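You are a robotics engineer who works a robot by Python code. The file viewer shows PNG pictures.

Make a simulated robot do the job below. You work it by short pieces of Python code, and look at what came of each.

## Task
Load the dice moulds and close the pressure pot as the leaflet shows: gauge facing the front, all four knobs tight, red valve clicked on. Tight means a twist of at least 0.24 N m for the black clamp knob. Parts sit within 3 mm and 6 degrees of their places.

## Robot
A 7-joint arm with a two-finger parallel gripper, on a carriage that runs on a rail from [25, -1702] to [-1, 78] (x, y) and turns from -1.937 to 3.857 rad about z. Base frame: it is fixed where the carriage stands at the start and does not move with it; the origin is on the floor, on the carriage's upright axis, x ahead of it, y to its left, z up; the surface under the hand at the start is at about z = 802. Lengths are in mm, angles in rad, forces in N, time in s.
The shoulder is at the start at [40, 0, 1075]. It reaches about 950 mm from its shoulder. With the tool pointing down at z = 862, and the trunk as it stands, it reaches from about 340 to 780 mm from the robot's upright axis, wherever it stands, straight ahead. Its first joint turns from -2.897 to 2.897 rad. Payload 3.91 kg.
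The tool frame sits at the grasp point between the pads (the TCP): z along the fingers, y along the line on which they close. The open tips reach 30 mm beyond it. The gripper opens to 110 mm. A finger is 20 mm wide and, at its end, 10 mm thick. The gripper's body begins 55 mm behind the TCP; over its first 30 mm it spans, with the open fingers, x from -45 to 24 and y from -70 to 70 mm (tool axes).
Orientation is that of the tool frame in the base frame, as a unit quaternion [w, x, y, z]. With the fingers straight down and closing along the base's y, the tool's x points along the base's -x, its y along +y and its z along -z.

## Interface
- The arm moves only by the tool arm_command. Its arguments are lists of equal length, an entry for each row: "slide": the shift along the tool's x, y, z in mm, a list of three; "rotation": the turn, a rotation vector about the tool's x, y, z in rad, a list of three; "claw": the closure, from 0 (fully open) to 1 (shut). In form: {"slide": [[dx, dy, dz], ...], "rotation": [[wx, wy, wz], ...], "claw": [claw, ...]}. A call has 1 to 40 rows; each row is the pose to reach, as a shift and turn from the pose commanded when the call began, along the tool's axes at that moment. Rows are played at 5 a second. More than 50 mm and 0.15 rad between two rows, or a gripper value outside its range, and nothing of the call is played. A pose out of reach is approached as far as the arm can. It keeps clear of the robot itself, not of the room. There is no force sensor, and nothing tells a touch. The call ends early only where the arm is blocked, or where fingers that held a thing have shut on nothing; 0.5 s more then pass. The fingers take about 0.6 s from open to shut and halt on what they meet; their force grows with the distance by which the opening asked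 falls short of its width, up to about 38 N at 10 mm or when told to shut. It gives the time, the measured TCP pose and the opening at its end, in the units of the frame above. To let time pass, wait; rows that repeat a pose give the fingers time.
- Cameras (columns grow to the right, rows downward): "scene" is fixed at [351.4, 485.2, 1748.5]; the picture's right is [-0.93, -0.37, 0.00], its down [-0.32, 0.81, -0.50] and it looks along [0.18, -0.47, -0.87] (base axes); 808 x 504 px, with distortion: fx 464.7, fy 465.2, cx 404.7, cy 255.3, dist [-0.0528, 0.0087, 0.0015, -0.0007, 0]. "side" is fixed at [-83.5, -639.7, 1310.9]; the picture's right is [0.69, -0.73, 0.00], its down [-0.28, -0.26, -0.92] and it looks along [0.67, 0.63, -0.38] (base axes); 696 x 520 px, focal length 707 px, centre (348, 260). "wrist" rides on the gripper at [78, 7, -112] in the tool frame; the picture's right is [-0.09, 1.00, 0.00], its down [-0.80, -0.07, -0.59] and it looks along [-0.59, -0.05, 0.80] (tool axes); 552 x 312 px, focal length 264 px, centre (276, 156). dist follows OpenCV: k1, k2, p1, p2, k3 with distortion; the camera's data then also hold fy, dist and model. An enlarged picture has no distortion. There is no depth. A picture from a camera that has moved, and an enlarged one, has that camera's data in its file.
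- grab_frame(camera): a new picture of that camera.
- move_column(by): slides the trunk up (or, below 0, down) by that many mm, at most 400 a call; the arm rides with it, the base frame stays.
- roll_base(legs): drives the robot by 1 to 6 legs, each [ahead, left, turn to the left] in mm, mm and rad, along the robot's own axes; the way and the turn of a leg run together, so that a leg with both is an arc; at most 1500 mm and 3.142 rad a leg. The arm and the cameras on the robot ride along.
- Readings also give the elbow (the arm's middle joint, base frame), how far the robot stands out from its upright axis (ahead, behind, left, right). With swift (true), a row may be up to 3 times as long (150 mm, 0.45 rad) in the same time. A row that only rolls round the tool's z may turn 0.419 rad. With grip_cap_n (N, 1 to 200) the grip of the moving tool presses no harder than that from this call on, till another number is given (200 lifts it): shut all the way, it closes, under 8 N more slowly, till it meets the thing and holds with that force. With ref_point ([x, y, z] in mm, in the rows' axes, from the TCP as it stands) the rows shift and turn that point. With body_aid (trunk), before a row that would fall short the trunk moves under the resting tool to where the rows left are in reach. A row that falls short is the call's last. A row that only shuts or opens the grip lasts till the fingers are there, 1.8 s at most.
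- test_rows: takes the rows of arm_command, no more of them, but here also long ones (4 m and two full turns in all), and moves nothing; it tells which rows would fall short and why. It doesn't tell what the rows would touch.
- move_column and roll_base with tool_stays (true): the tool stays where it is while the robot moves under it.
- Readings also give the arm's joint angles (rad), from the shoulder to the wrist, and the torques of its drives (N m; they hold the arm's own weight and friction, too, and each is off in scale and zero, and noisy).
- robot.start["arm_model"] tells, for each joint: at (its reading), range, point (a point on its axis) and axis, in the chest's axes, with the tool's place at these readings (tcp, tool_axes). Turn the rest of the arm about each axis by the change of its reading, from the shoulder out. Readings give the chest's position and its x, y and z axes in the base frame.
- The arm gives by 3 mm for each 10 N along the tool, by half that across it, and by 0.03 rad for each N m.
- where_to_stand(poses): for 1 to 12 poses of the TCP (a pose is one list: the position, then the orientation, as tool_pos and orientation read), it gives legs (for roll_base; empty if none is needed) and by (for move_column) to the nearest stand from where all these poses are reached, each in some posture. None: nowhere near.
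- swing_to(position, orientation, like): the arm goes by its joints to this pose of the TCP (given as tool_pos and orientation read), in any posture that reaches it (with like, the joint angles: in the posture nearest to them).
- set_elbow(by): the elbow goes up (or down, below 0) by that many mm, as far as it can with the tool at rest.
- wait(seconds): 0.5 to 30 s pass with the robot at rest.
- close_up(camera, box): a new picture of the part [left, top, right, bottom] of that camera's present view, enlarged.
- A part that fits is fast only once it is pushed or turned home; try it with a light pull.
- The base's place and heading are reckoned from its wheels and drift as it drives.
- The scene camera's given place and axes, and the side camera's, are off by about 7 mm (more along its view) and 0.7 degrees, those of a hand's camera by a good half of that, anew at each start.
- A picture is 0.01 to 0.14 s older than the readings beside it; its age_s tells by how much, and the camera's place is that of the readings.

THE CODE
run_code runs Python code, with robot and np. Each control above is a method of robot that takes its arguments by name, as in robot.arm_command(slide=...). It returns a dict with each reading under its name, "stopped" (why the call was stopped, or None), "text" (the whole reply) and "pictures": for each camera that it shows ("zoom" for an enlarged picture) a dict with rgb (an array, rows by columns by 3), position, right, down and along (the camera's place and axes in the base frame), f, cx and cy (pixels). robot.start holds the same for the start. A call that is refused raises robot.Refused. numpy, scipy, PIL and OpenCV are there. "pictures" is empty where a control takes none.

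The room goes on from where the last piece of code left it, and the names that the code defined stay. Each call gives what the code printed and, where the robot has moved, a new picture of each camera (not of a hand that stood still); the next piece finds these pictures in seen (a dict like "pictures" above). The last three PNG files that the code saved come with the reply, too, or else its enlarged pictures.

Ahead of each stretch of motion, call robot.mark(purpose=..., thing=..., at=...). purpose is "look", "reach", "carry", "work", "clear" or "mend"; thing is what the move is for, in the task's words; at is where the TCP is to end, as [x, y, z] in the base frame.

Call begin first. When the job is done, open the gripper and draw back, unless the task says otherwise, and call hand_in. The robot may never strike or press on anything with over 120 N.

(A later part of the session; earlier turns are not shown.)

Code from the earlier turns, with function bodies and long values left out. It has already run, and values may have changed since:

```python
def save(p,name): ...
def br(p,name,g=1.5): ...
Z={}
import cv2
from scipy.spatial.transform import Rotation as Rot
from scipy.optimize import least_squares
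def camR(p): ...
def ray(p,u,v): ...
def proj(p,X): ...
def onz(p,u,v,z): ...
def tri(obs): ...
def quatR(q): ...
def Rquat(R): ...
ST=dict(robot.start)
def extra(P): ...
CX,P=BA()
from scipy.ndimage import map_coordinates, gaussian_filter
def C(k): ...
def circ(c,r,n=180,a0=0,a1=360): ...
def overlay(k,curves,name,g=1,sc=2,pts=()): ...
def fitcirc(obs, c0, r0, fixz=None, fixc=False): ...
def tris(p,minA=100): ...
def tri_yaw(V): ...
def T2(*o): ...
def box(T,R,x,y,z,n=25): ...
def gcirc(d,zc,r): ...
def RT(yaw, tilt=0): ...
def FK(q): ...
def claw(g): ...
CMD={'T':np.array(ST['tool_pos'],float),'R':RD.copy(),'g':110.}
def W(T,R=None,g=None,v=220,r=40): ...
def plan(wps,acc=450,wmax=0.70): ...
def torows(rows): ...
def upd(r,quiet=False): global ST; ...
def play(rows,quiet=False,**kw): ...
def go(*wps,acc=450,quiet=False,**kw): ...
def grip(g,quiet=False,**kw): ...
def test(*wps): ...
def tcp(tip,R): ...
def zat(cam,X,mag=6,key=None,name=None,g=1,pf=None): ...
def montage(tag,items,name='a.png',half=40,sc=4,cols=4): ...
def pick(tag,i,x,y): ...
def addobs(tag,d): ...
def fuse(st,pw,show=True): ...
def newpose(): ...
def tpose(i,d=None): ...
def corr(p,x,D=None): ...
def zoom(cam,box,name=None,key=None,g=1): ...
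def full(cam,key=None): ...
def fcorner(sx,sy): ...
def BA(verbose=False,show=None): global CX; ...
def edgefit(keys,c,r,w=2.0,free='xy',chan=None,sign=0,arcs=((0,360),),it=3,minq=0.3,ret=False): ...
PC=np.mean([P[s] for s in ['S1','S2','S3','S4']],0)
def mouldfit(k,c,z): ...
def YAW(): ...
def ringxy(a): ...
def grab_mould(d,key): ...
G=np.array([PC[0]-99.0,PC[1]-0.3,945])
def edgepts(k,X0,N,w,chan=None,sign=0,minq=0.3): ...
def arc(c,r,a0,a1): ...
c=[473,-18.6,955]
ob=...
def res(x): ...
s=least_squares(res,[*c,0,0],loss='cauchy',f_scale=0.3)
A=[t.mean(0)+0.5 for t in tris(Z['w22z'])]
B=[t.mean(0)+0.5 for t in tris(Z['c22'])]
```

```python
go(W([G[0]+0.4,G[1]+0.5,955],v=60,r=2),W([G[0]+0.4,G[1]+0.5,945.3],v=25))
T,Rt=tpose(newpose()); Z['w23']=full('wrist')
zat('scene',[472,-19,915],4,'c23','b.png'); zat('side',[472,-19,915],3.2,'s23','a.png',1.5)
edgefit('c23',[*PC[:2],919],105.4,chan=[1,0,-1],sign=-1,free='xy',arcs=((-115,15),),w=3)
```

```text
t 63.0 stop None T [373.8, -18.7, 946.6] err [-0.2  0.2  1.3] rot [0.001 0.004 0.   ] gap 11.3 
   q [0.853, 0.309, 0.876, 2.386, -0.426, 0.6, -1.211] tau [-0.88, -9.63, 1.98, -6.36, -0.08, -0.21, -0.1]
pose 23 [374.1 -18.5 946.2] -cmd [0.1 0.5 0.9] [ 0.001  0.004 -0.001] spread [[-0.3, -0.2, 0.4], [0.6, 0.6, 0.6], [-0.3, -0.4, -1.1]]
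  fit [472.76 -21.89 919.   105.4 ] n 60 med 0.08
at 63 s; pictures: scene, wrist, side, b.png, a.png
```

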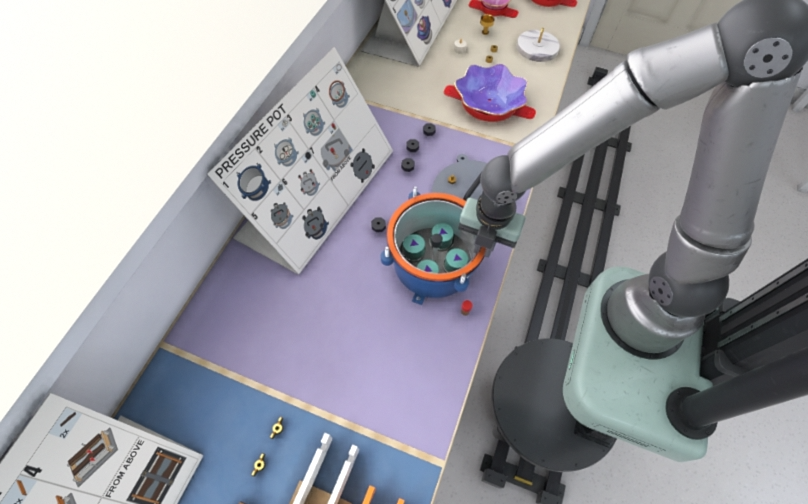

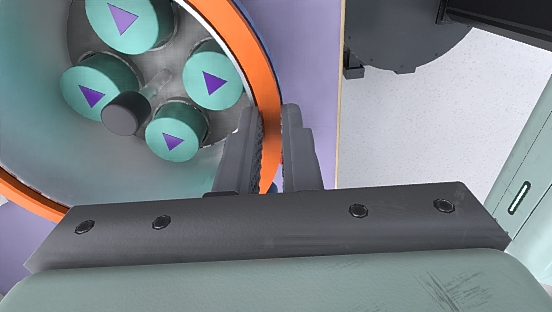

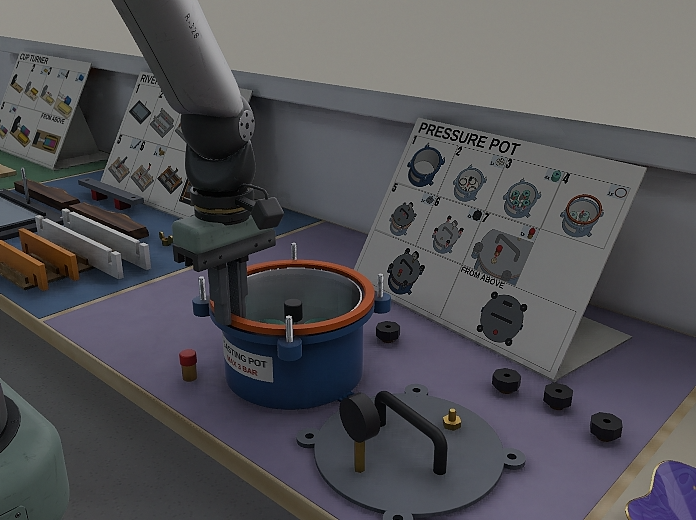

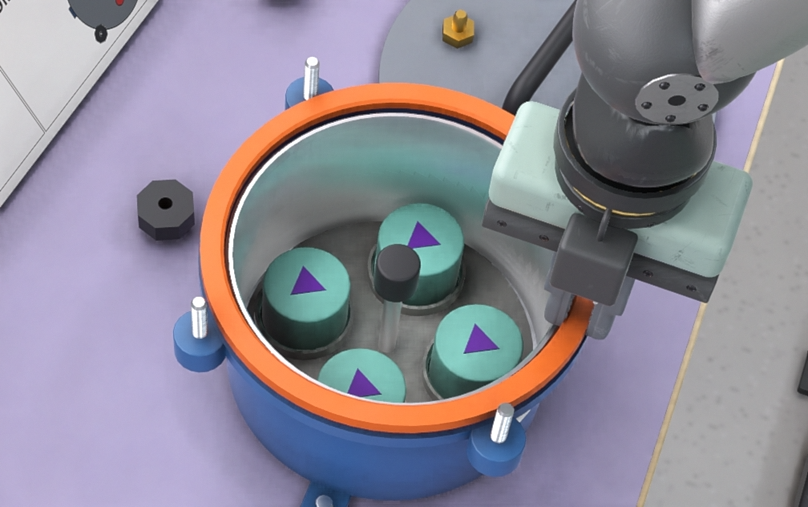

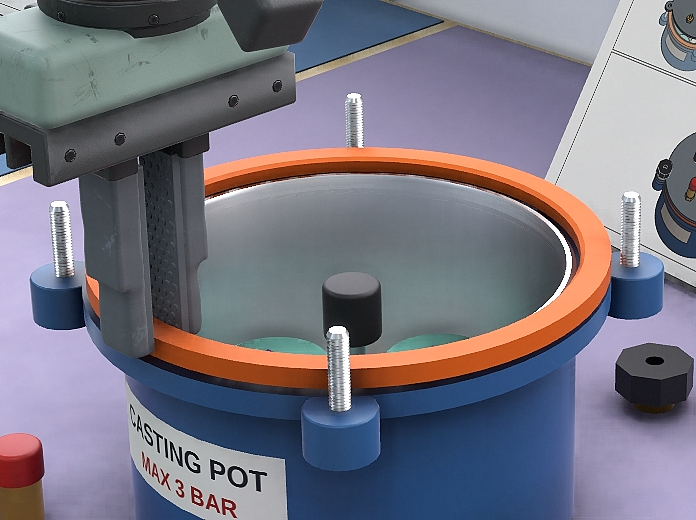

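```python
def gasketfit(kc,ks,c):
    global ob
    c2=[c[0],c[1],c[2]-6]
    ob=[(edgepts(kc,*arc(c,105.4,-115,15),5,[1,0,-1],-1),0),(edgepts(kc,*arc(c,105.4,40,165),6,[1,0,-1],-1),-6),
        (edgepts(ks,*arc(c,105.4,-45,75),10,[1,0,-1],-1),0),(edgepts(ks,*arc(c2,105.4,190,295),8,[1,0,-1],-1),-6)]
    s=least_squares(res,[*c,0,0],loss='cauchy',f_scale=0.3); print(s.x,np.median(abs(s.fun)),PC); return s.x
gasketfit('c23','s23',[472.6,-19.5,921])
edgefit('w23',[*PC[:2],915],88,sign=1,free='xy',arcs=((195,230),(40,85)))
zoom('wrist',[150,0,330,102],'a.png','w23z')
```

```text
[472.712 -20.292 920.392   0.001  -0.006] 0.19177856171644692 [472.642 -19.144 941.8  ]
  fit [472.2  -19.06 915.    88.  ] n 16 med 0.06
at 63 s; pictures: a.png
```

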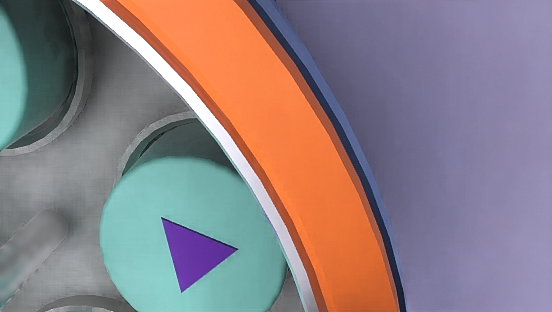

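```python
LH=np.array([P[n] for n in ['L1','L2','L3','L4']]); LC=LH.mean(0); 
ang=np.degrees(np.angle(np.exp(4j*np.arctan2(LH[:,1]-LC[1],LH[:,0]-LC[0])).sum()))/4-45; print(LH,LC,ang,np.linalg.norm(LH-LC,axis=1))
a=np.radians(ang); ex=np.array([np.cos(a),np.sin(a),0]); ey=np.array([-np.sin(a),np.cos(a),0])
def barfit(keys,c,e,r=7,L=(-30,30)):
    ob=[]
    for k in keys:
        X0=c+np.outer(np.linspace(*L,20),e); v=c-C(k)['position']; n=np.cross(e,v); n/=np.linalg.norm(n)
        for sg in (1,-1): ob.append(edgepts(k,X0+sg*n*r,np.tile(sg*n,(20,1)),6,sign=1))
    n1=np.cross(e,[0,0,1])
    def res(x):
        cc=c+n1*x[0]+[0,0,x[1]]; ee=e+n1*x[3]; r=[]
        for o,d in ob:
            n=np.cross(d,ee); n/=np.linalg.norm(n,axis=1)[:,None]; r+=list(abs(n@(cc-o))-x[2])
        return r
    s=least_squares(res,[0,0,r,0],loss='cauchy',f_scale=0.3); print('bar',c+n1*s.x[0]+[0,0,s.x[1]],s.x,np.median(abs(s.fun)))
barfit(['w0_lid','w1_lid','s_lid','c_lid'],np.r_[LC[:2],856],ey)
print((P['N']-LC)@np.array([ex,ey,[0,0,1]]).T)
edgefit(['p1_wrist_L1','p3_wrist_L1'],P['L1'],5,sign=1,free='xyr')
```

```text
[[ 508.129 -332.134  808.049]
 [ 540.693 -173.454  807.952]
 [ 382.125 -141.856  806.908]
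 [ 349.788 -300.16   807.865]] [ 445.184 -236.901  807.693] -11.457242671112425 [114.156 114.663 114.064 114.464]
bar [ 445.028 -236.869  849.296] [-0.159 -6.704  6.877  0.002] 0.16450548733082782
[65.791 -0.02  21.854]
  fit [ 508.22 -332.21  808.05    5.21] n 360 med 0.04
at 63 s; pictures: none, as the robot has not moved
```

```python
T=CMD['T']+[0,0.6,-1.0]
play([dict(T=T,R=CMD['R'],g=0),dict(T=T,R=CMD['R'],g=26)])
robot.mark(purpose='reach',thing='lid of the pressure pot',at=[445.1,-236.9,862])
R=RT(78.55)
go(W([*CMD['T'][:2],1003],g=28,v=180,r=30),W([445.3,-237.6,995],R,g=42,r=45),W([445.3,-237.6,862],v=130))
T,Rt=tpose(newpose()); Z['w25']=full('wrist')
zat('scene',[472,-19,915],4,'c25','b.png'); zat('side',[472,-19,915],3.2,'s25','a.png',1.5)
edgefit('c25',[*PC[:2],918],105.4,chan=[1,0,-1],sign=-1,free='xy',arcs=((-170,15),),w=3)
barfit(['w25'],np.r_[LC[:2],849.3],ey,L=(-35,-12))
```

```text
t 64.0 stop None T [374.1, -19.1, 945.2] err [ 0.1 -0.8  0.9] rot [0.    0.003 0.   ] gap 26.3 
   q [0.845, 0.312, 0.869, 2.386, -0.433, 0.597, -1.204] tau [-0.85, -9.8, 2.13, -5.81, 0.09, 0.03, -0.11]
t 67.3 stop None T [444.6, -236.3, 860.9] err [-0.7  1.3 -1.1] rot [-0.001  0.002  0.   ] gap 42.3 
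   q [0.967, 0.714, 0.545, 1.981, -0.627, 0.62, -1.375] tau [-1.29, -18.04, 3.42, -5.23, -0.13, -0.07, -0.07]
pose 24 [ 444.4 -236.8  859.8] -cmd [-0.9  0.8 -2.2] [-0.001  0.002  0.   ] spread [[0.2, 0.5, 1.1], [0.1, 0.3, -0.1], [-0.3, -0.8, -1.0]]
  fit [472.03 -20.72 918.   105.4 ] n 93 med 0.05
bar [ 435.728 -234.984  969.062] [ -9.648 119.762  -0.      0.002] 8.054772738605004e-08
at 67 s; pictures: scene, wrist, side, b.png, a.png
```

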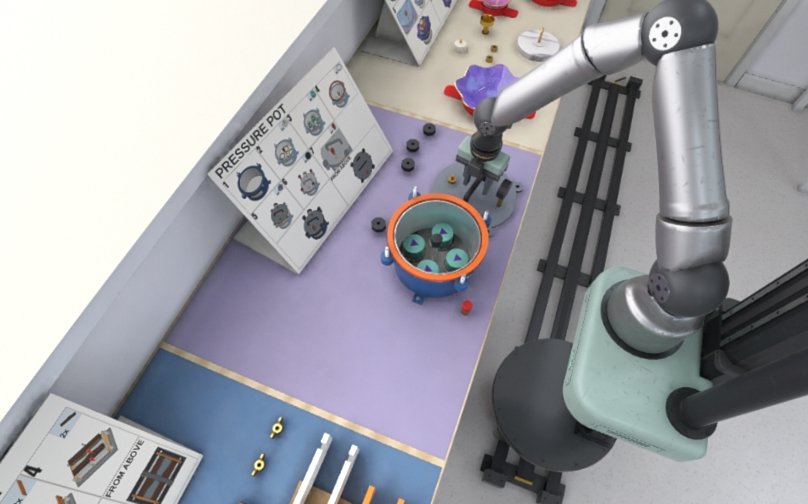

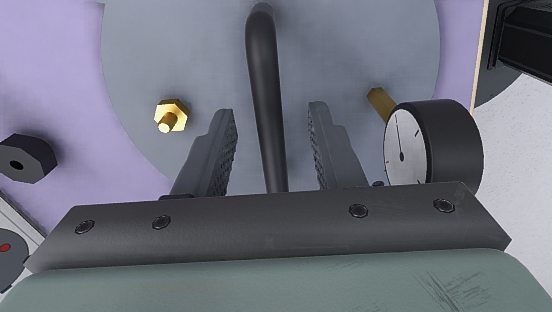

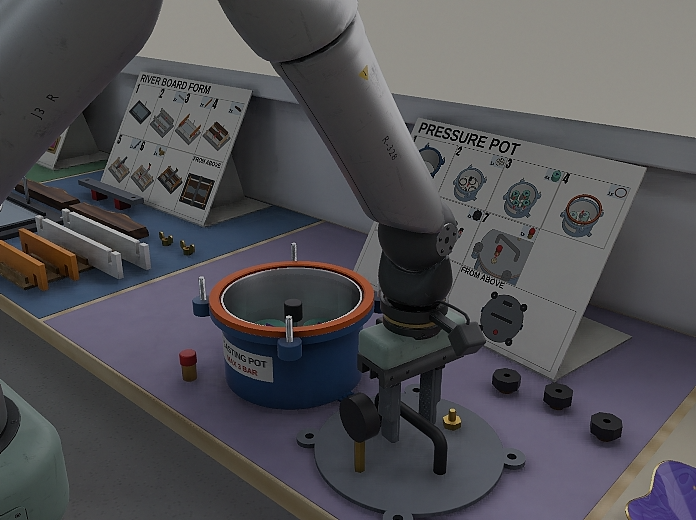

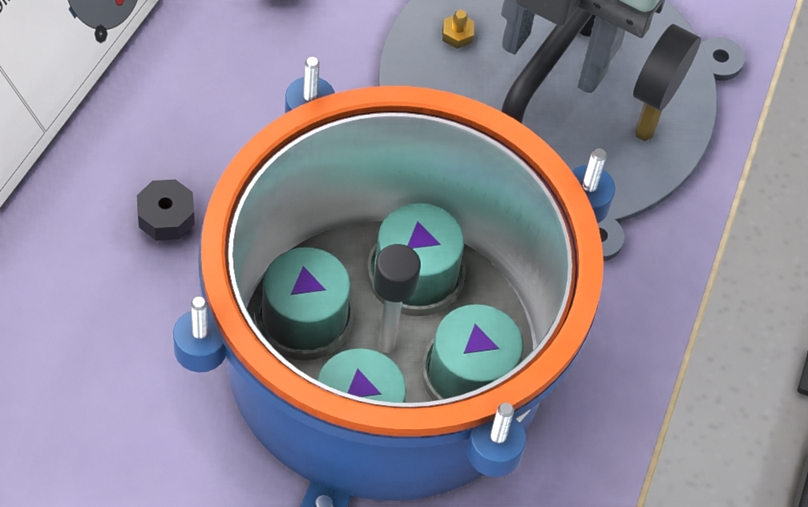

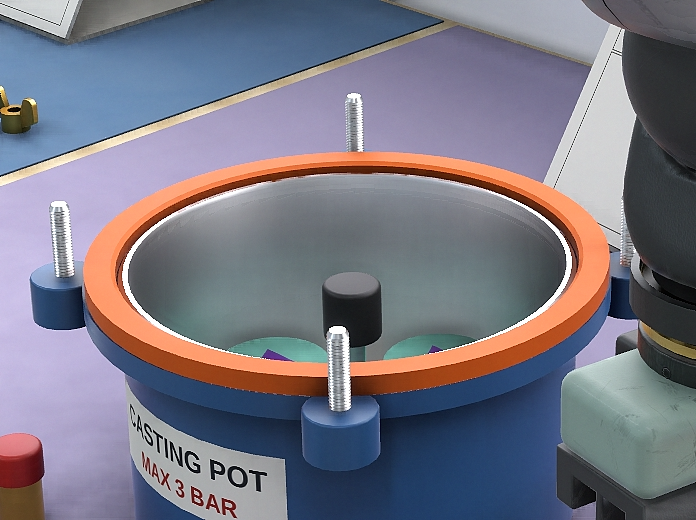

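```python
T=CMD['T']+[0.5,0,0]
play([dict(T=T,R=CMD['R'],g=24),dict(T=T,R=CMD['R'],g=0)])
TL,RL=tpose(newpose()); Z['w26']=full('wrist'); zoom('wrist',[125,90,217,142],'a.png','w26n'); tau0=np.array(ST['joint torques'])
robot.mark(purpose='carry',thing='lid of the pressure pot',at=[PC[0],PC[1],977])
go(W(CMD['T']+[0,0,50],v=100),acc=300)
newpose(); zoom('wrist',[125,90,217,142],'b.png','w27n')
test(W([445,-237,1030],RT(70)),W([460,-120,1030],RT(-10)),W([PC[0],PC[1],1030],RT(-89.25)),W([PC[0],PC[1],977],RT(-89.25)))
```

```text
t 68.2 stop None T [444.5, -238.0, 861.9] err [-1.3 -0.4 -0.1] rot [-0.001  0.002  0.   ] gap 13.4 
   q [0.969, 0.712, 0.546, 1.979, -0.625, 0.621, -1.377] tau [-1.11, -18.37, 4.14, -5.97, 0.03, -0.29, -0.18]
pose 25 [ 444.7 -238.   861.1] -cmd [-1.1 -0.4 -0.9] [-0.001  0.001 -0.   ] spread [[-0.2, -0.0, 0.8], [0.3, 0.8, 0.1], [-0.1, -0.8, -0.9]]
t 69.5 stop None T [446.4, -237.2, 912.2] err [0.6 0.4 0.2] rot [-0.002 -0.001  0.   ] gap 13.4 
   q [1.023, 0.621, 0.621, 1.97, -0.543, 0.717, -1.442] tau [-0.6, -19.5, 4.64, -8.32, -0.08, -0.01, -0.08]
pose 26 [ 446.8 -237.   911.1] -cmd [ 1.   0.6 -0.9] [-0.002 -0.001  0.   ] spread [[-0.4, -0.2, 1.1], [0.2, 1.2, -0.2], [0.2, -1.0, -0.9]]
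every row is in reach
at 70 s; pictures: scene, wrist, side, a.png, b.png
```

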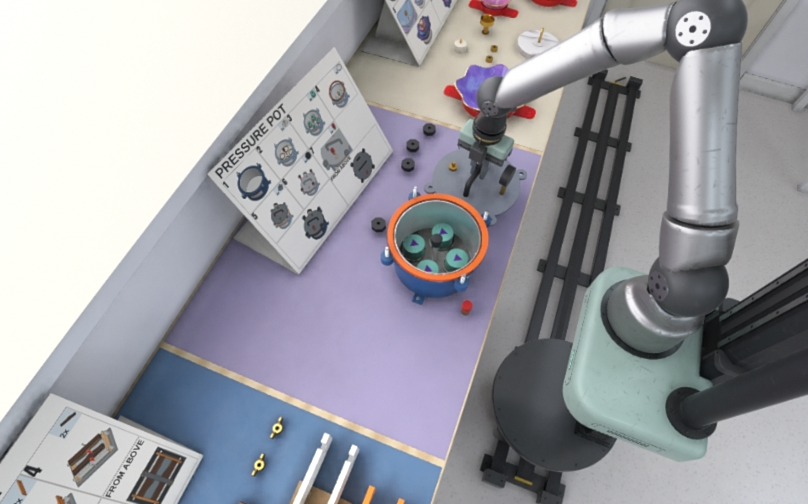

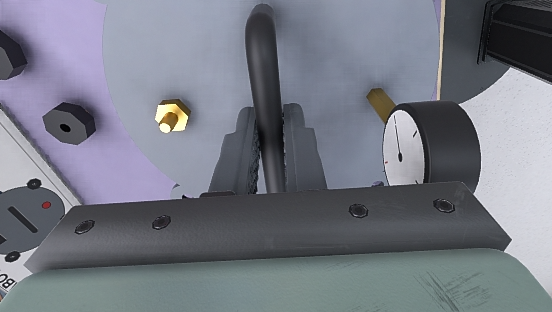

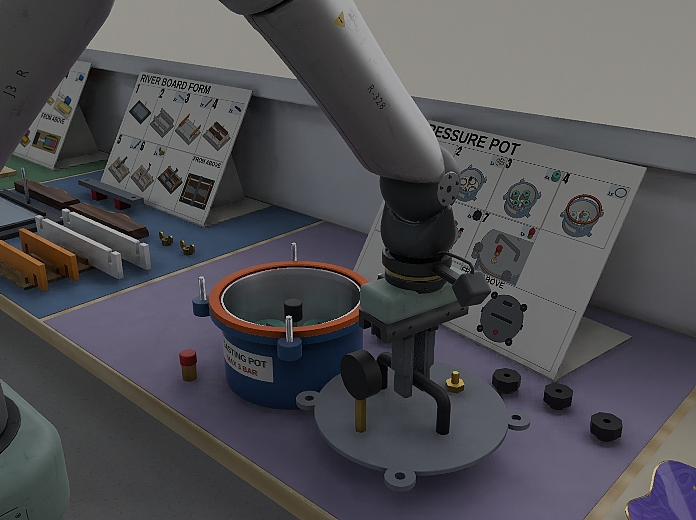

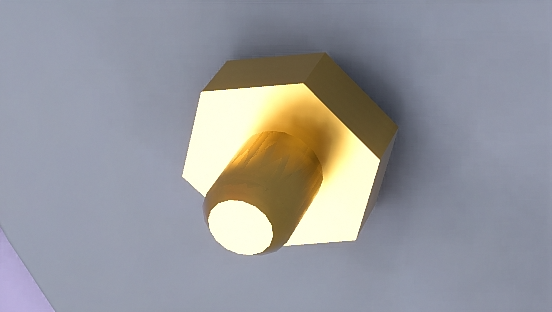

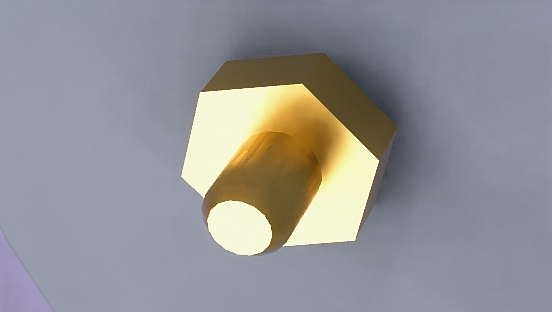

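```python
R=RT(-89.25)
go(W([445.8,-237.6,1030],v=160,r=25),W([459,-128,1030],RT(-5.35),r=20),W([PC[0],PC[1],1030],R,r=12),W([PC[0],PC[1],1007],v=60),acc=350)
T,Rt=tpose(newpose()); Z['w28']=full('wrist')
zat('scene',[472,-19,945],4,'c28','b.png'); zat('side',[472,-19,945],3,'s28','c.png',1.5)
for i,n in enumerate(['L1','L2','L3','L4']):
    P['H'+n[1]]=T+Rt@RL.T@(P[n]-TL); print(P['H'+n[1]])
montage('p28',[(c,n) for c in ('scene','side') for n in ['H1','H2','H3','H4']])
```

```text
t 75.6 stop None T [471.8, -20.0, 1006.4] err [-0.8 -0.9 -0.6] rot [0.001 0.001 0.007] gap 13.4 
   q [0.34, 0.3, 0.339, 2.035, -0.131, 0.827, 1.625] tau [-1.13, -16.45, 1.1, -10.46, -0.15, -0.14, -0.13]
pose 27 [ 472.2  -19.6 1006.1] -cmd [-0.4 -0.5 -0.9] [0.001 0.001 0.007] spread [[-0.4, -0.4, 0.3], [0.6, 0.6, 0.4], [-0.1, -0.2, -0.6]]
[389.75   58.4   953.117]
[ 392.567 -103.563  953.027]
[554.208 -99.828 951.835]
[551.253  61.718 952.785]
at 76 s; pictures: scene, wrist, side, b.png, c.png, a.png
```

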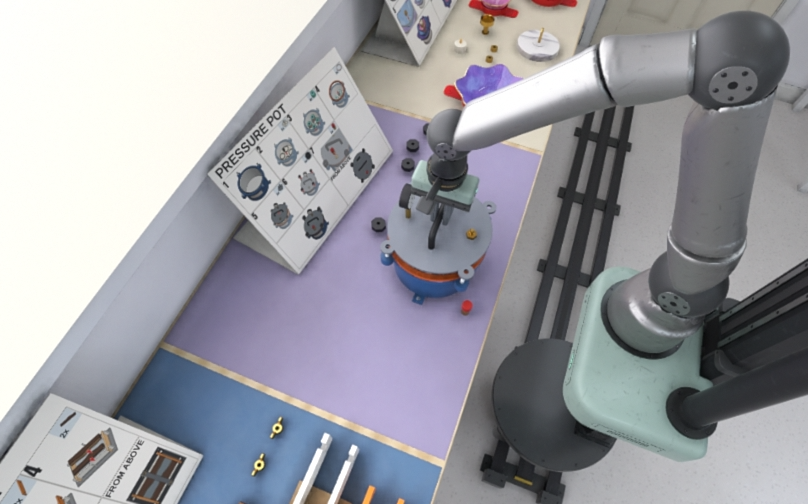

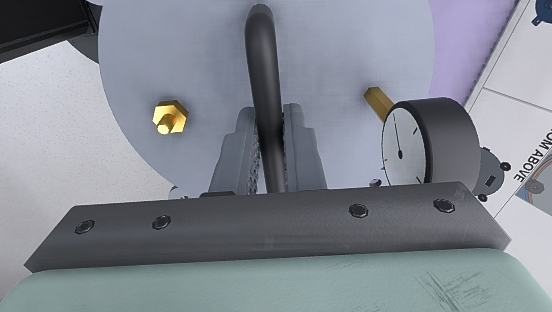

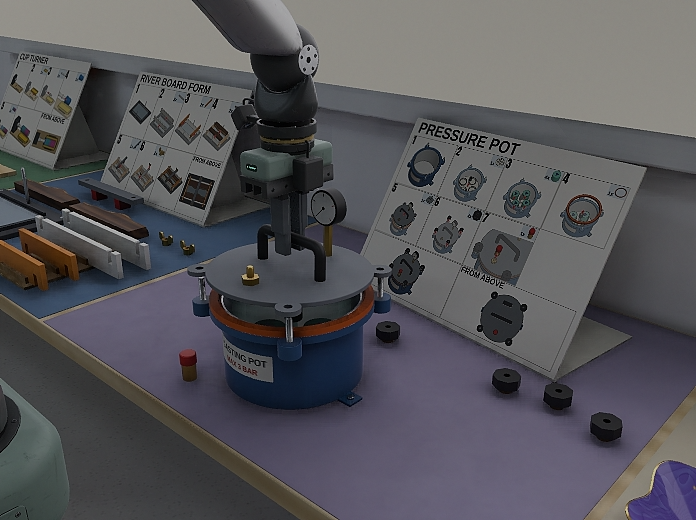

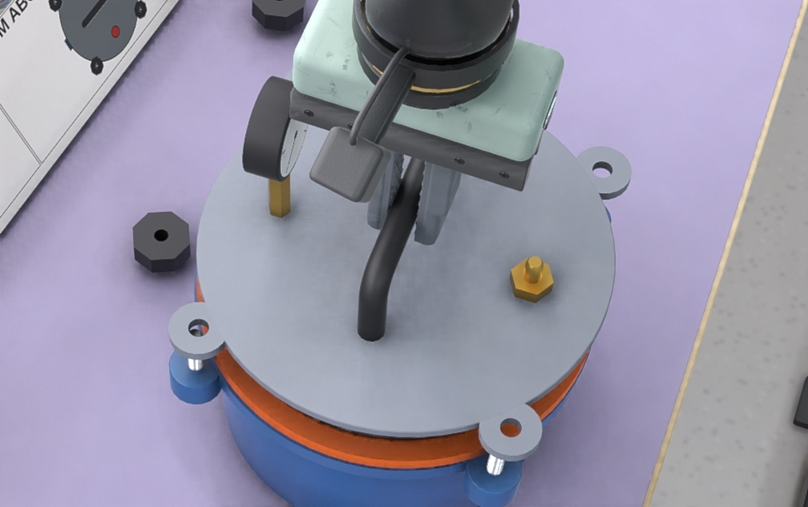

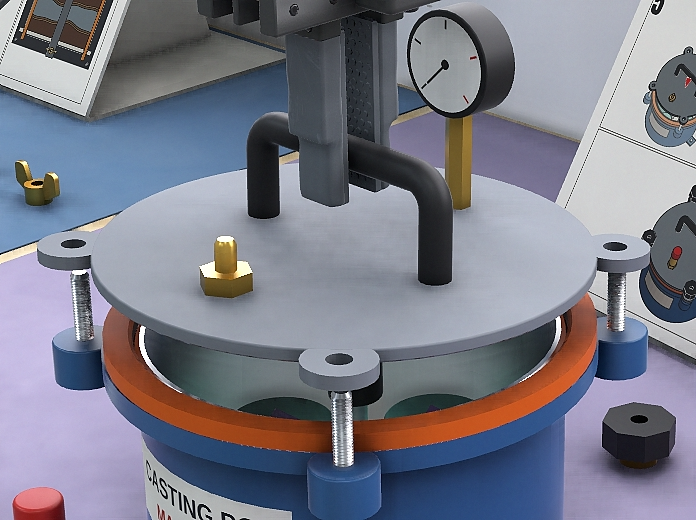

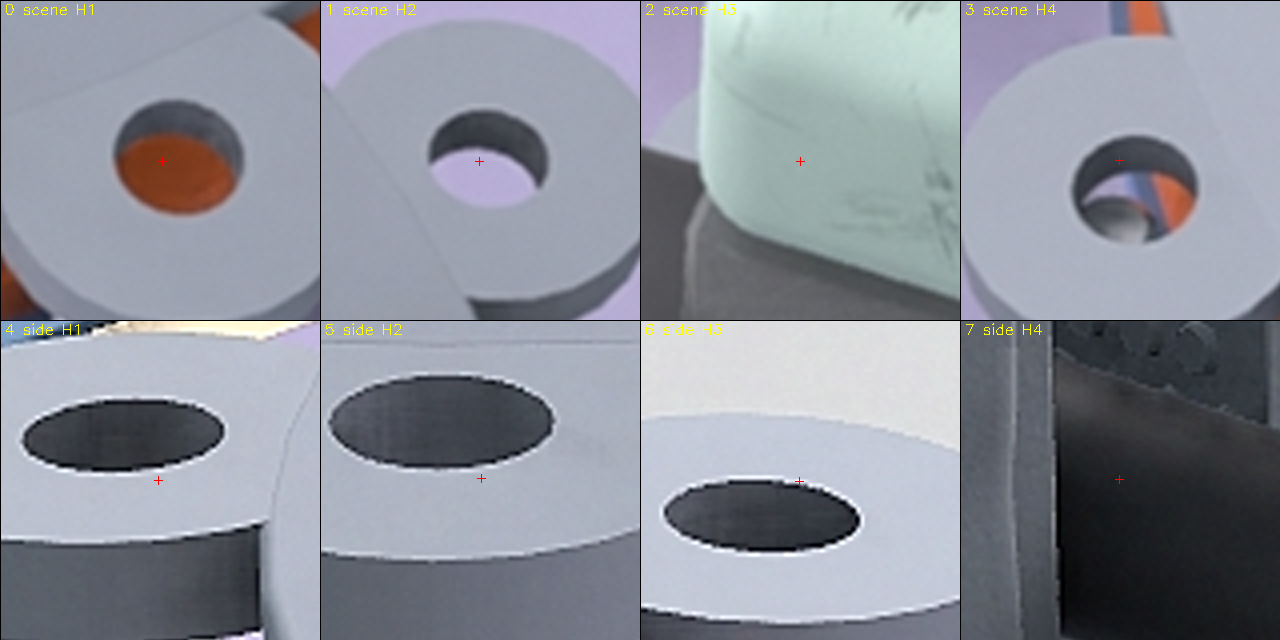

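```python
addobs('p22',{0:(163,156),1:(485,158),2:(799,156),3:(1123,159),7:(1125,477),8:(162,801),9:(475,799),11:(1123,798),12:(158,1118),13:(482,1126)})
BA(False,show=['S1','S2','S3','S4','K1','K2','K3','K4','V'])
PC=np.mean([P[s] for s in ['S1','S2','S3','S4']],0); print(PC)
hob=[pick('p28',i,*xy) for i,xy in {0:(179,157),1:(489,159),3:(1135,190),4:(124,435),5:(442,422),6:(762,516)}.items()]
HS={'H1':'S2','H2':'S1','H3':'S4','H4':'S3'}
def lidfit(hob,z0):
    def res(x):
        Rr=Rot.from_rotvec(x[3:]).as_matrix(); r=[]
        for k,n,u,v in hob:
            X=PC+x[:3]+Rr@(P[HS[n]]-PC); p=C(k); r+=list((proj(p,X)-[u,v])*np.linalg.norm(X-p['position'])/p['f'])
        return r
    s=least_squares(res,[0,0,z0,0,0,0]); print(s.x.round(4),s.x[3:]*57.3,s.fun.round(2)); return s.x
lx=lidfit(hob,11)
```

```text
cost 22.4 121
[[-2.429 -3.355  7.518 -0.017  0.007 -0.015]
 [-0.461  1.218  7.013  0.     0.001 -0.001]
 [ 2.486  0.976  4.229  0.008 -0.     0.001]]
[0.259 0.433 0.568 0.002 0.001 0.001] [-0.423  0.098 -0.053]
pose 0 [ 0.064 -0.105  0.24   0.     0.    -0.   ] true-cmd [-0.3 -0.2 -0.2]
pose 1 [ 0.199  0.138 -0.26   0.     0.    -0.   ] true-cmd [-1.4 -0.1 -0.7]
pose 3 [-0.313 -0.018  0.05  -0.    -0.     0.   ] true-cmd [-0.1  0.9 -0.5]
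S1 [ 393.2 -100.7  941.8] [0.4 0.4 0.6]
S2 [391.   60.3 941.8] [0.5 0.5 0.7]
S3 [552.1  62.4 941.9] [0.6 0.5 0.7]
S4 [554.2 -98.6 941.9] [0.5 0.4 0.7]
K1 [625.8 -54.1 822.6] [0.7 0.6 0.8]
K2 [ 629.4 -250.4  822.6] [0.7 0.6 0.8]
K3 [ 642.1 -316.1  822.6] [0.8 0.6 0.8]
K4 [ 622.3 -386.8  822.6] [0.8 0.7 0.8]
V [366.3  69.9 838.9] [0.6 0.7 0.8]
[472.612 -19.171 941.836]
[-1.999 -0.522 11.04   0.     0.037  0.007] [0.01  2.103 0.415] [-0.02  0.08 -0.16  0.09  0.28 -0.08  0.09 -0.02  0.02 -0.11 -0.03  0.03]
at 76 s; pictures: none, as the robot has not moved
```

```python
def lidcorr(lx,dz):
    c=PC+lx[:3]; Rc=Rot.from_rotvec(-lx[3:]).as_matrix()
    return np.r_[PC[:2],c[2]+dz]+Rc@(CMD['T']-c),Rc@CMD['R']
Tn,Rn=lidcorr(lx,-2.5); print(Tn)
go(W(Tn,Rn,v=20))
def holes(tag,x):
    Rr=Rot.from_rotvec(x[3:]).as_matrix()
    for n in HS: P[n]=PC+x[:3]+Rr@(P[HS[n]]-PC)
    montage(tag,[('scene','H1'),('scene','H2'),('scene','H4'),('side','H1'),('side','H2'),('side','H3')],cols=3)
holes('p29',np.array([0,0,8.5,0,0,0]))
```

```text
[ 472.658  -18.619 1004.538]
t 76.3 stop None T [473.5, -18.7, 1005.0] err [ 0.8 -0.1  0.5] rot [-0.001  0.004  0.003] gap 13.4 
   q [0.335, 0.29, 0.335, 2.058, -0.136, 0.78, 1.642] tau [-0.83, -17.0, 1.57, -10.5, 0.01, -0.13, -0.14]
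pose 28 [ 472.6  -18.3 1003.8] -cmd [-0.1  0.3 -0.7] [-0.002  0.003  0.003] spread [[0.9, -0.4, 1.2], [-0.9, 0.9, -0.3], [-0.0, -0.5, -0.8]]
at 76 s; pictures: scene, wrist, side, a.png
```

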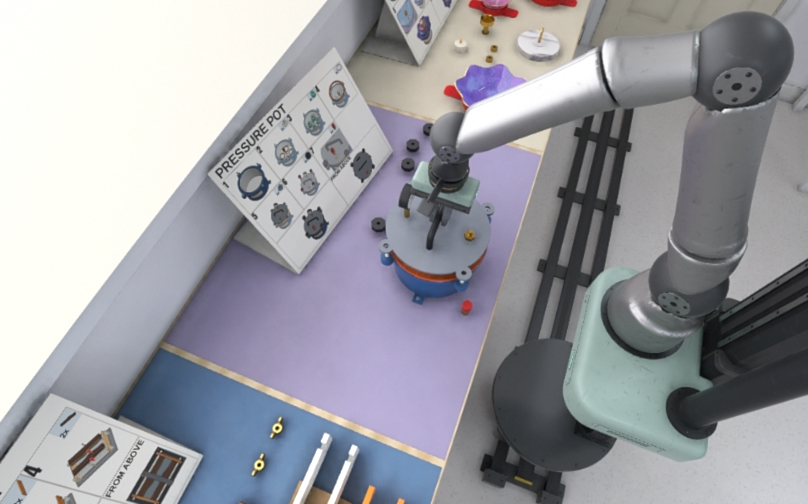

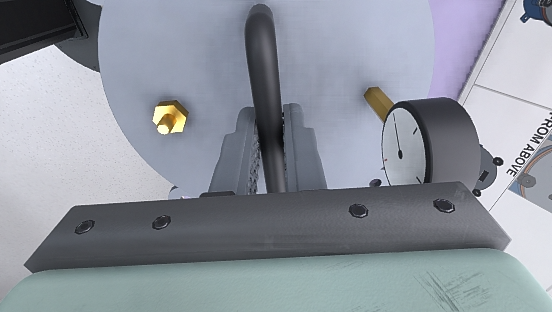

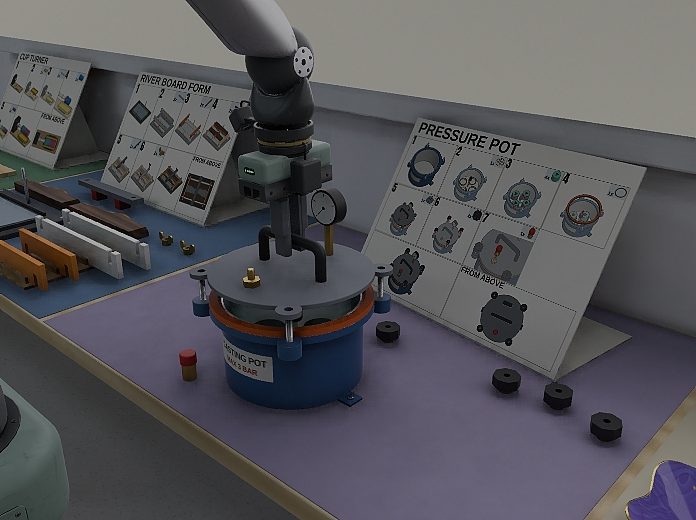

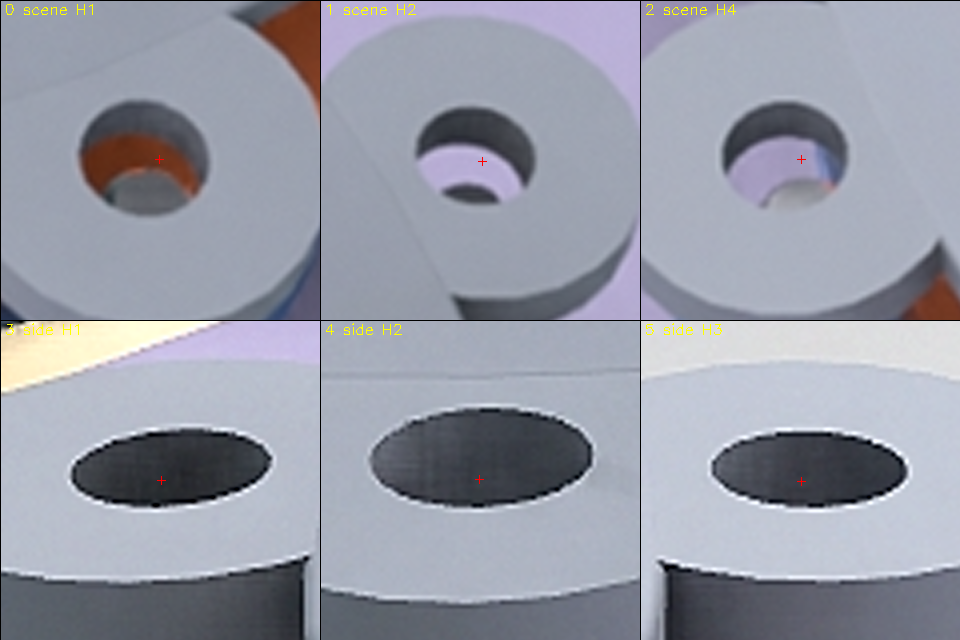

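```python
hob=[pick('p29',i,*xy) for i,xy in {0:(144,158),1:(475,156),2:(785,156),3:(171,467),4:(482,457),5:(809,469)}.items()]
lx=lidfit(hob,9)
lx[3:5]=0; lx[5]*=0.6; lx[:2]*=0.9
Tn,Rn=lidcorr(lx,-2); print(Tn)
go(W(Tn,Rn,v=10,r=0.5),W(Tn+[0,0,-7],v=15))
if ST['tool_pos'][2]-CMD['T'][2]<3:
    go(W([Tn[0],Tn[1],976.5],v=30))
T,Rt=tpose(newpose())
zat('scene',[472,-19,925],4,'c30','b.png'); zat('side',[472,-19,925],3,'s30','c.png',1.5)
```

```text
[ 0.951  0.291  8.841 -0.004  0.003 -0.003] [-0.222  0.146 -0.17 ] [-0.03 -0.01 -0.11  0.14  0.25 -0.02  0.1  -0.01  0.01 -0.11  0.    0.  ]
[ 471.802  -18.883 1002.538]
t 77.3 stop None T [473.3, -18.6, 995.2] err [ 1.5  0.3 -0.3] rot [-0.001  0.004  0.001] gap 13.4 
   q [0.33, 0.305, 0.328, 2.068, -0.145, 0.754, 1.648] tau [-1.33, -17.23, 1.59, -9.64, -0.05, -0.23, -0.01]
t 78.3 stop None T [472.1, -19.2, 979.0] err [ 0.3 -0.3  2.5] rot [-0.003  0.003  0.004] gap 13.4 
   q [0.321, 0.332, 0.318, 2.086, -0.157, 0.71, 1.658] tau [-0.62, -13.93, 1.02, -7.84, -0.01, -0.28, -0.23]
pose 29 [471.6 -19.2 977.9] -cmd [-0.2 -0.4  1.4] [-0.002  0.002  0.003] spread [[0.5, 0.0, 1.1], [-0.2, 0.6, -0.7], [-0.3, -0.6, -0.4]]
at 78 s; pictures: scene, wrist, side, b.png, c.png
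```

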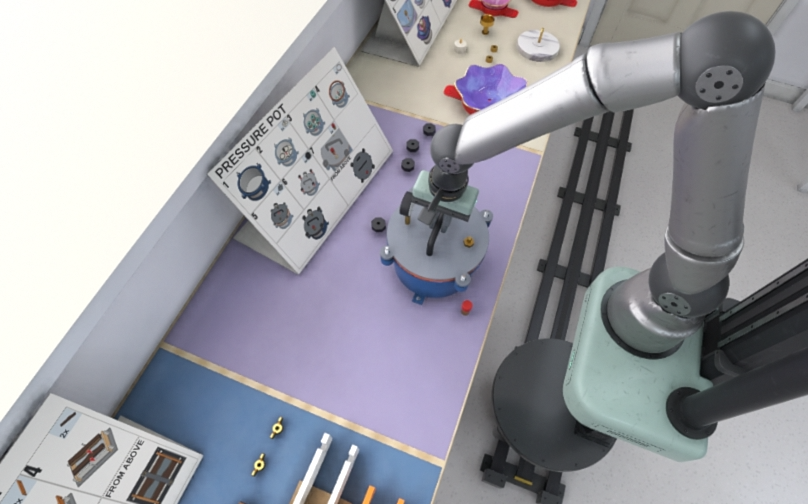

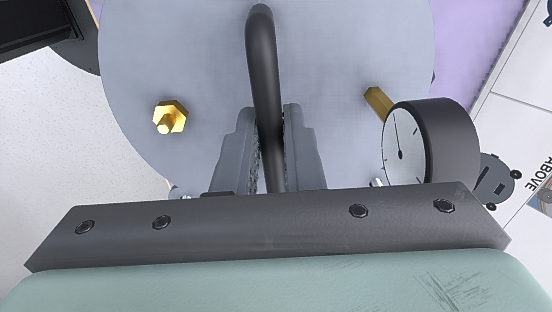

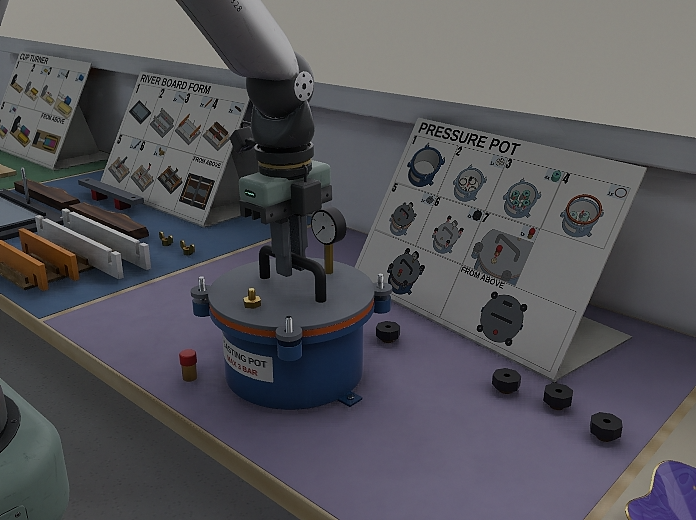

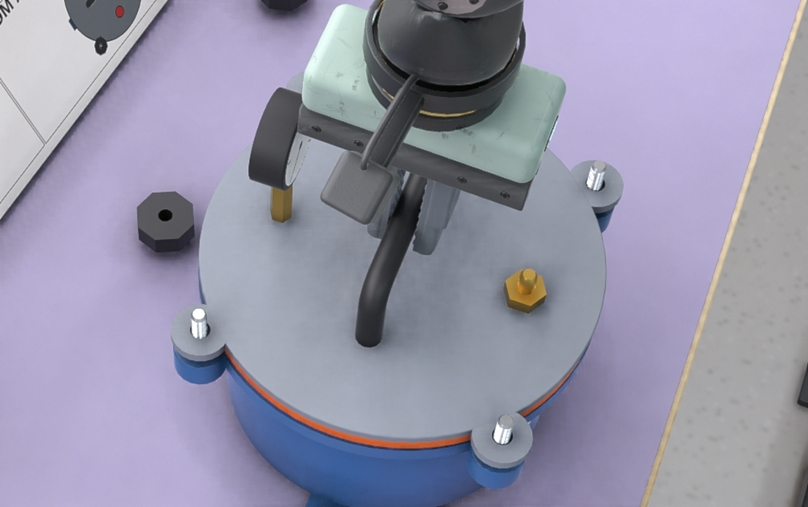

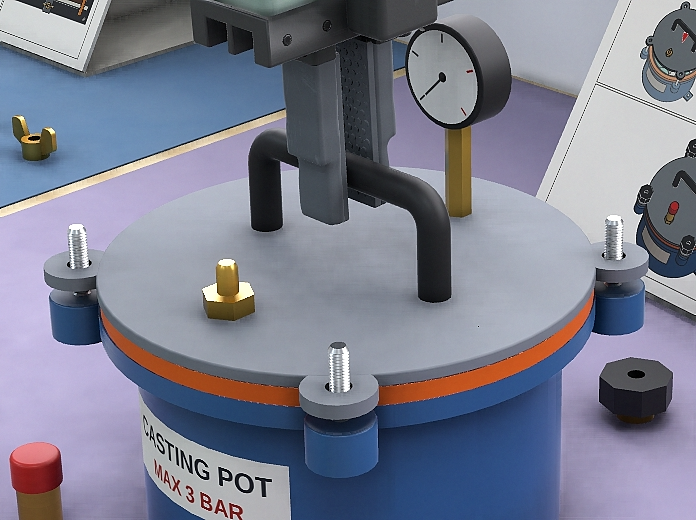

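```python
def octo(c,af,yaw,n=12):
    a=np.radians(yaw+22.5+45*np.arange(9)); V=np.c_[c[0]+af/2/np.cos(np.pi/8)*np.cos(a),c[1]+af/2/np.cos(np.pi/8)*np.sin(a),np.full(9,c[2])]
    return np.vstack([np.linspace(V[i],V[i+1],n) for i in range(8)])
def knobsil(k,c,thr=None):
    # silhouette of the dark knob near its predicted place
    p=C(k); im=p['rgb']; v=im.max(2).astype(float)
    hull=cv2.convexHull(proj(p,np.vstack([circ(c,21),circ(np.array(c)-[0,0,17],21),circ(np.array(c)+[0,0,2],21)])).astype(np.int32))
    m=np.zeros(v.shape,np.uint8); cv2.fillConvexPoly(m,hull,1)
    return m
def knobfit(keys,c,af=31.4,h=14,yaw0=None,free='xyzaw',rng=1.0):
    # maximise edge strength along the top octagon and the hole
    ims=[(C(k),gaussian_filter(np.sqrt(Z[k]['rgb'].astype(float).mean(2)),1.0)) for k in keys]
    t=np.linspace(-0.8,0.8,9)
    def score(x):
        a=np.radians(x[4]+45*np.arange(8)); n=np.c_[np.cos(a),np.sin(a),np.zeros(8)]; tt=np.c_[-np.sin(a),np.cos(a),np.zeros(8)]
        X=x[:3]+n[:,None]*x[3]/2+tt[:,None]*t[None,:,None]*x[3]*0.2071; sc=0
        b=np.linspace(0,2*np.pi,24,endpoint=False); nb=np.c_[np.cos(b),np.sin(b),0*b]
        for p,im in ims:
            f=lambda Y:(lambda uv:map_coordinates(im,[uv[...,1]-.5,uv[...,0]-.5],order=1,mode='nearest'))(proj(p,Y))
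            d=abs((f(X+n[:,None]*0.4)-f(X-n[:,None]*0.4)).mean(1)); sc+=np.sqrt(d+0.02).sum()
            sc+=2*np.sqrt(max((f(x[:3]+nb*4.2)-f(x[:3]+nb*3.5)).mean(),0)+0.02)
        return -sc
    from scipy.optimize import minimize
    idx=['xyzaw'.index(f) for f in free]; best=None
    for y in (np.arange(0,45,7.5) if yaw0 is None else [yaw0-4,yaw0,yaw0+4]):
        x0=np.r_[c,af,y].astype(float)
        def g(u): xx=x0.copy(); xx[idx]+=u; return score(xx)
        st=np.array([rng,rng,rng,0.5,5])[idx]
        s=minimize(g,np.zeros(len(idx)),method='Nelder-Mead',options=dict(initial_simplex=np.vstack([np.zeros(len(idx)),np.diag(st)]),xatol=0.02,fatol=1e-3))
        if best is None or s.fun<best[0]: xx=x0.copy(); xx[idx]+=s.x; best=(s.fun,xx)
    return best[1]
KN={}
tiles=[]
for n in ['K1','K2','K3','K4']:
    zat('scene',P[n],6,'c'+n); zat('side',P[n],6,'s'+n)
    KN[n]=knobfit(['c'+n,'s'+n],P[n]); print(n,KN[n])
x=KN['K3']
overlay('sK3',[octo(x[:3],x[3],x[4]),octo(x[:3]-[0,0,15],x[3],x[4]),circ([x[0],x[1],802],10)]+[octo(KN[n][:3],*KN[n][3:]) for n in ('K2','K4')],'a.png',2)
zat('side',[540,-19,975],5,'sg')
t=np.linspace(0,2*np.pi,90)
overlay('sg',[np.c_[0*t+PC[0]+d,PC[1]+1+24*np.cos(t),992+24*np.sin(t)] for d in (59,77)]+[circ([*P['S4'][:2],925],14)],'b.png',1.7)
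```

```text
K1 [626.036 -54.146 822.532  33.487  26.436]
K2 [ 629.202 -250.382  822.623   33.289   15.068]
K3 [ 642.141 -316.119  822.497   33.339   22.573]
K4 [ 622.359 -386.757  822.489   33.436   28.165]
at 78 s; pictures: a.png, b.png
```

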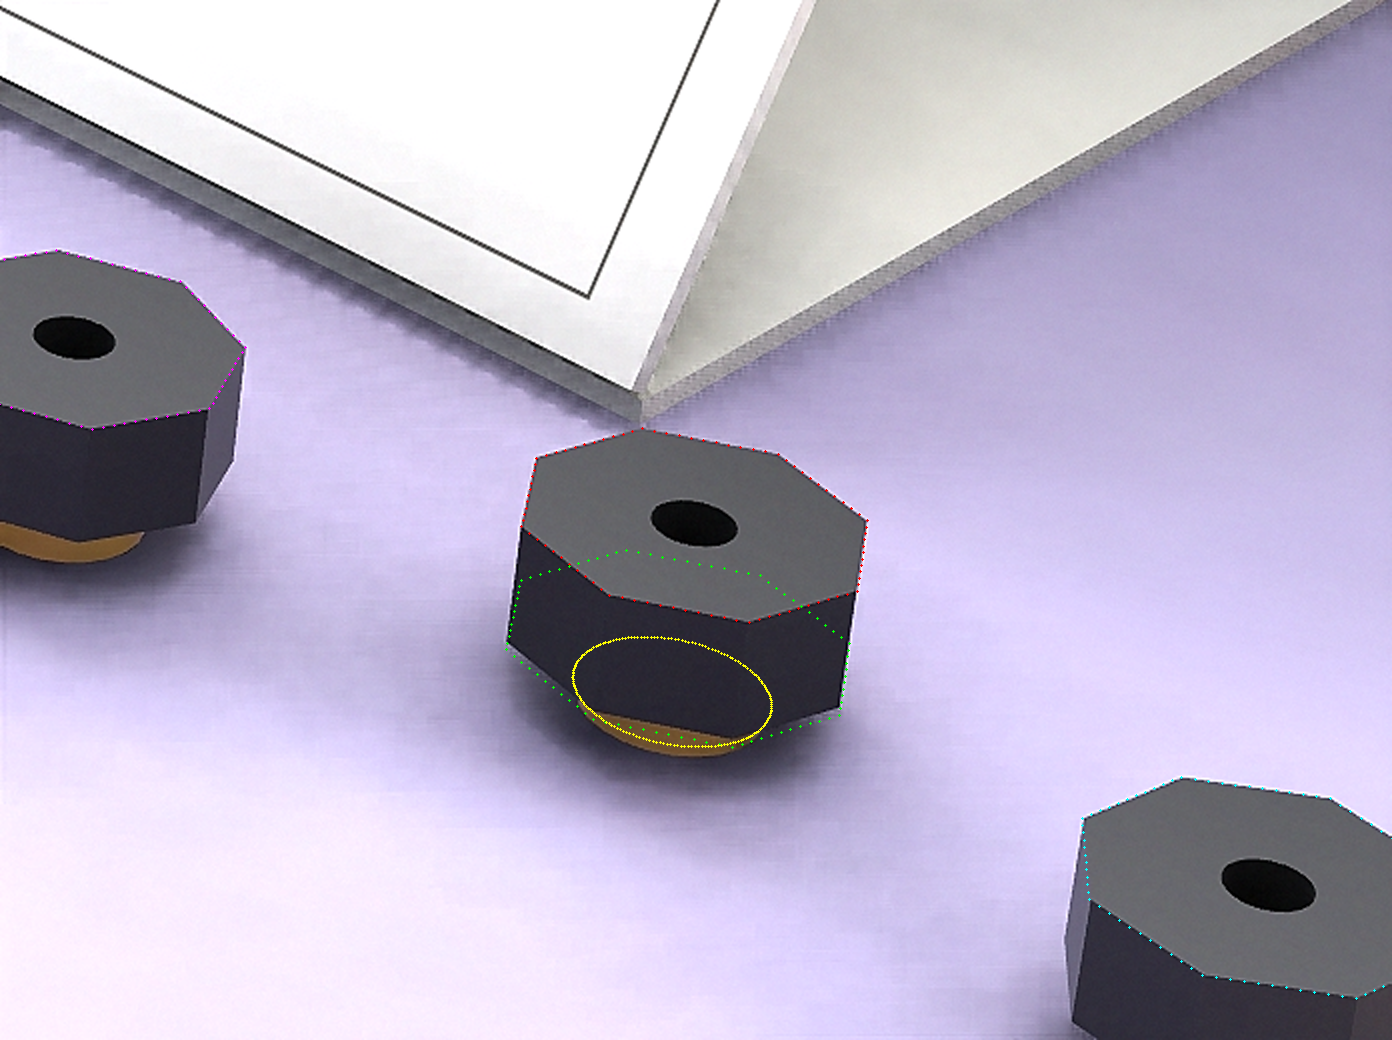

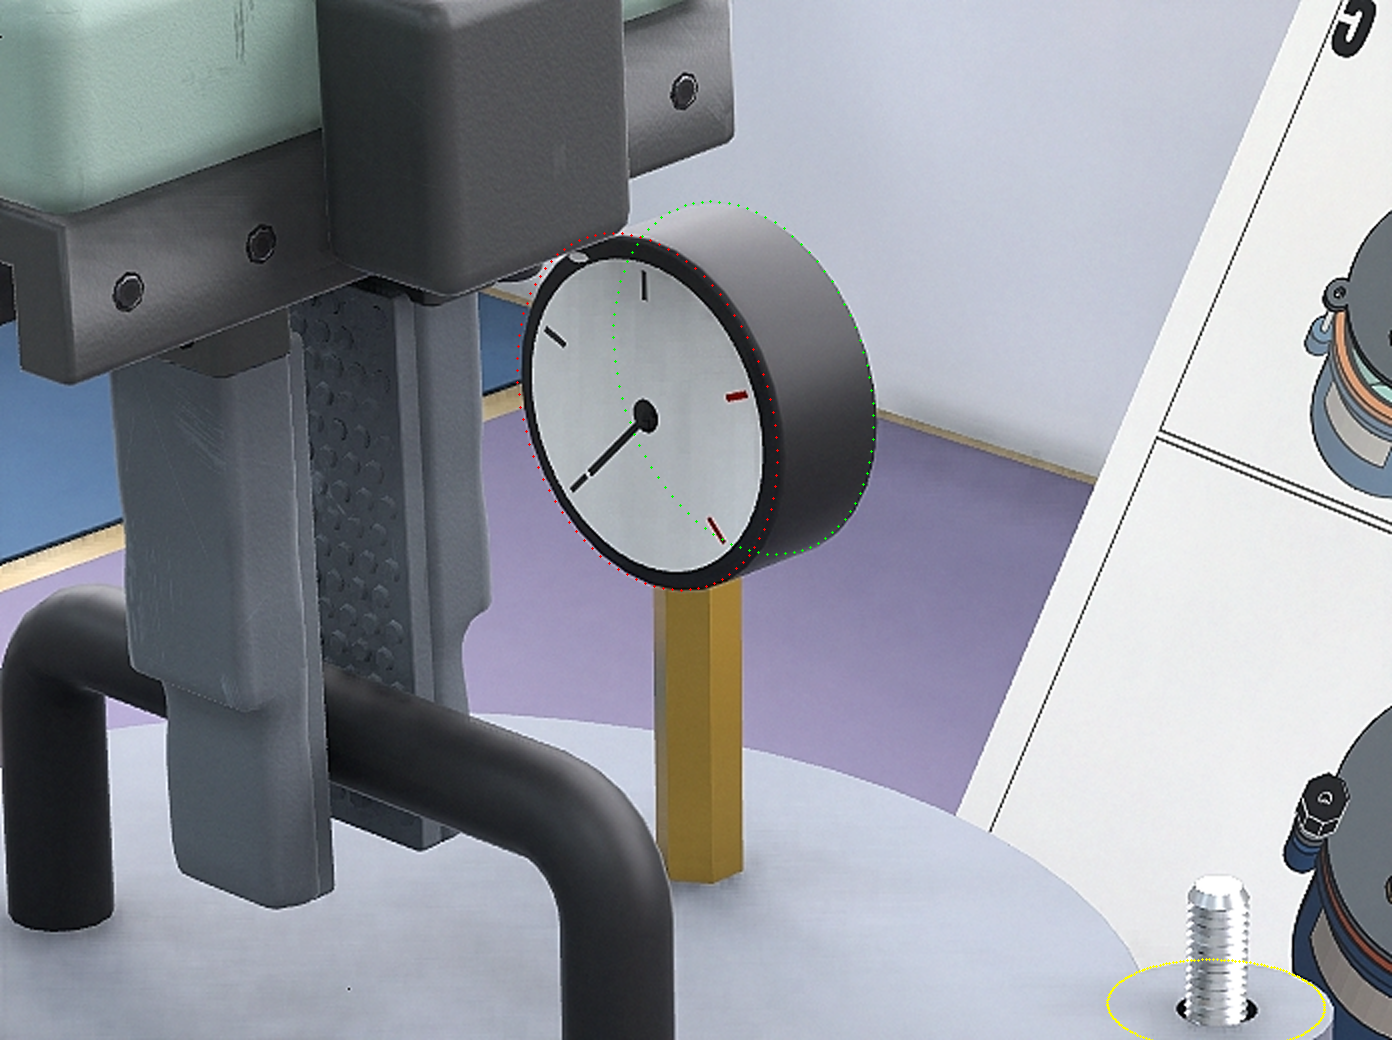

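```python
T,Rt=tpose(newpose()); zat('side',T+[0,0,90],4,'sconn')
overlay('sconn',[box(T,Rt,(-45,-20),(-17,17),(-72,-125))],'b.png',2)
robot.mark(purpose='clear',thing='lid of the pressure pot',at=[472,-19,1060])
play([dict(T=CMD['T']+[0.5,0,1.5],R=CMD['R'],g=36)],quiet=True)
k=KN['K2']; robot.mark(purpose='reach',thing='black clamp knob',at=[k[0],k[1],841.5])
R=RT(k[4])
go(W([472.5,-22,1035],RT(-88),g=40,v=160,r=22),W([545,-170,1015],RT(-35),g=48,r=50),W([k[0]+0.5,k[1]-0.3,915],R,g=50,r=35),W([k[0]+0.5,k[1]-0.3,841.5],v=100))
def knob_in_hand(key,c,yaw,name='a.png',free='xyw'):
    T,Rt=tpose(newpose()); zoom('wrist',[196,82,346,167],None,key)
    x=knobfit([key],c,af=33.3,yaw0=yaw,free=free); o=Rt.T@(x[:3]-T)
    print('knob',x.round(2),'minus tool',(x[:3]-T).round(2),'in tool',o.round(2),'yaw diff',round((x[4]-YAW()+22.5)%45-22.5,1))
    overlay(key,[octo(x[:3],x[3],x[4]),circ(x[:3],4,30)],name,1.6,pts=[T+Rt[:,2]*o[2]]); return x,o
x,o=knob_in_hand('w31',k[:3],k[4])
```

```text
t 83.6 stop None T [628.3, -251.3, 841.9] err [-1.4 -0.6  0.4] rot [-0.002 -0.    -0.002] gap 50.5 
   q [0.682, 1.059, 0.499, 1.271, -0.546, 0.944, -0.34] tau [-0.5, -25.28, 3.96, -7.42, -0.03, -0.12, -0.11]
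pose 30 [ 628.8 -250.7  841.5] -cmd [-0.9  0.  -0. ] [-0.003  0.    -0.003] spread [[-0.5, -0.6, 0.4], [0.5, 1.0, -0.2], [-0.1, -0.4, -0.2]]
knob [ 629.42 -249.93  822.62   33.3    13.5 ] minus tool [  0.64   0.74 -18.83] in tool [-0.82  0.59 18.83] yaw diff -1.6
at 84 s; pictures: scene, wrist, side, b.png, a.png
```

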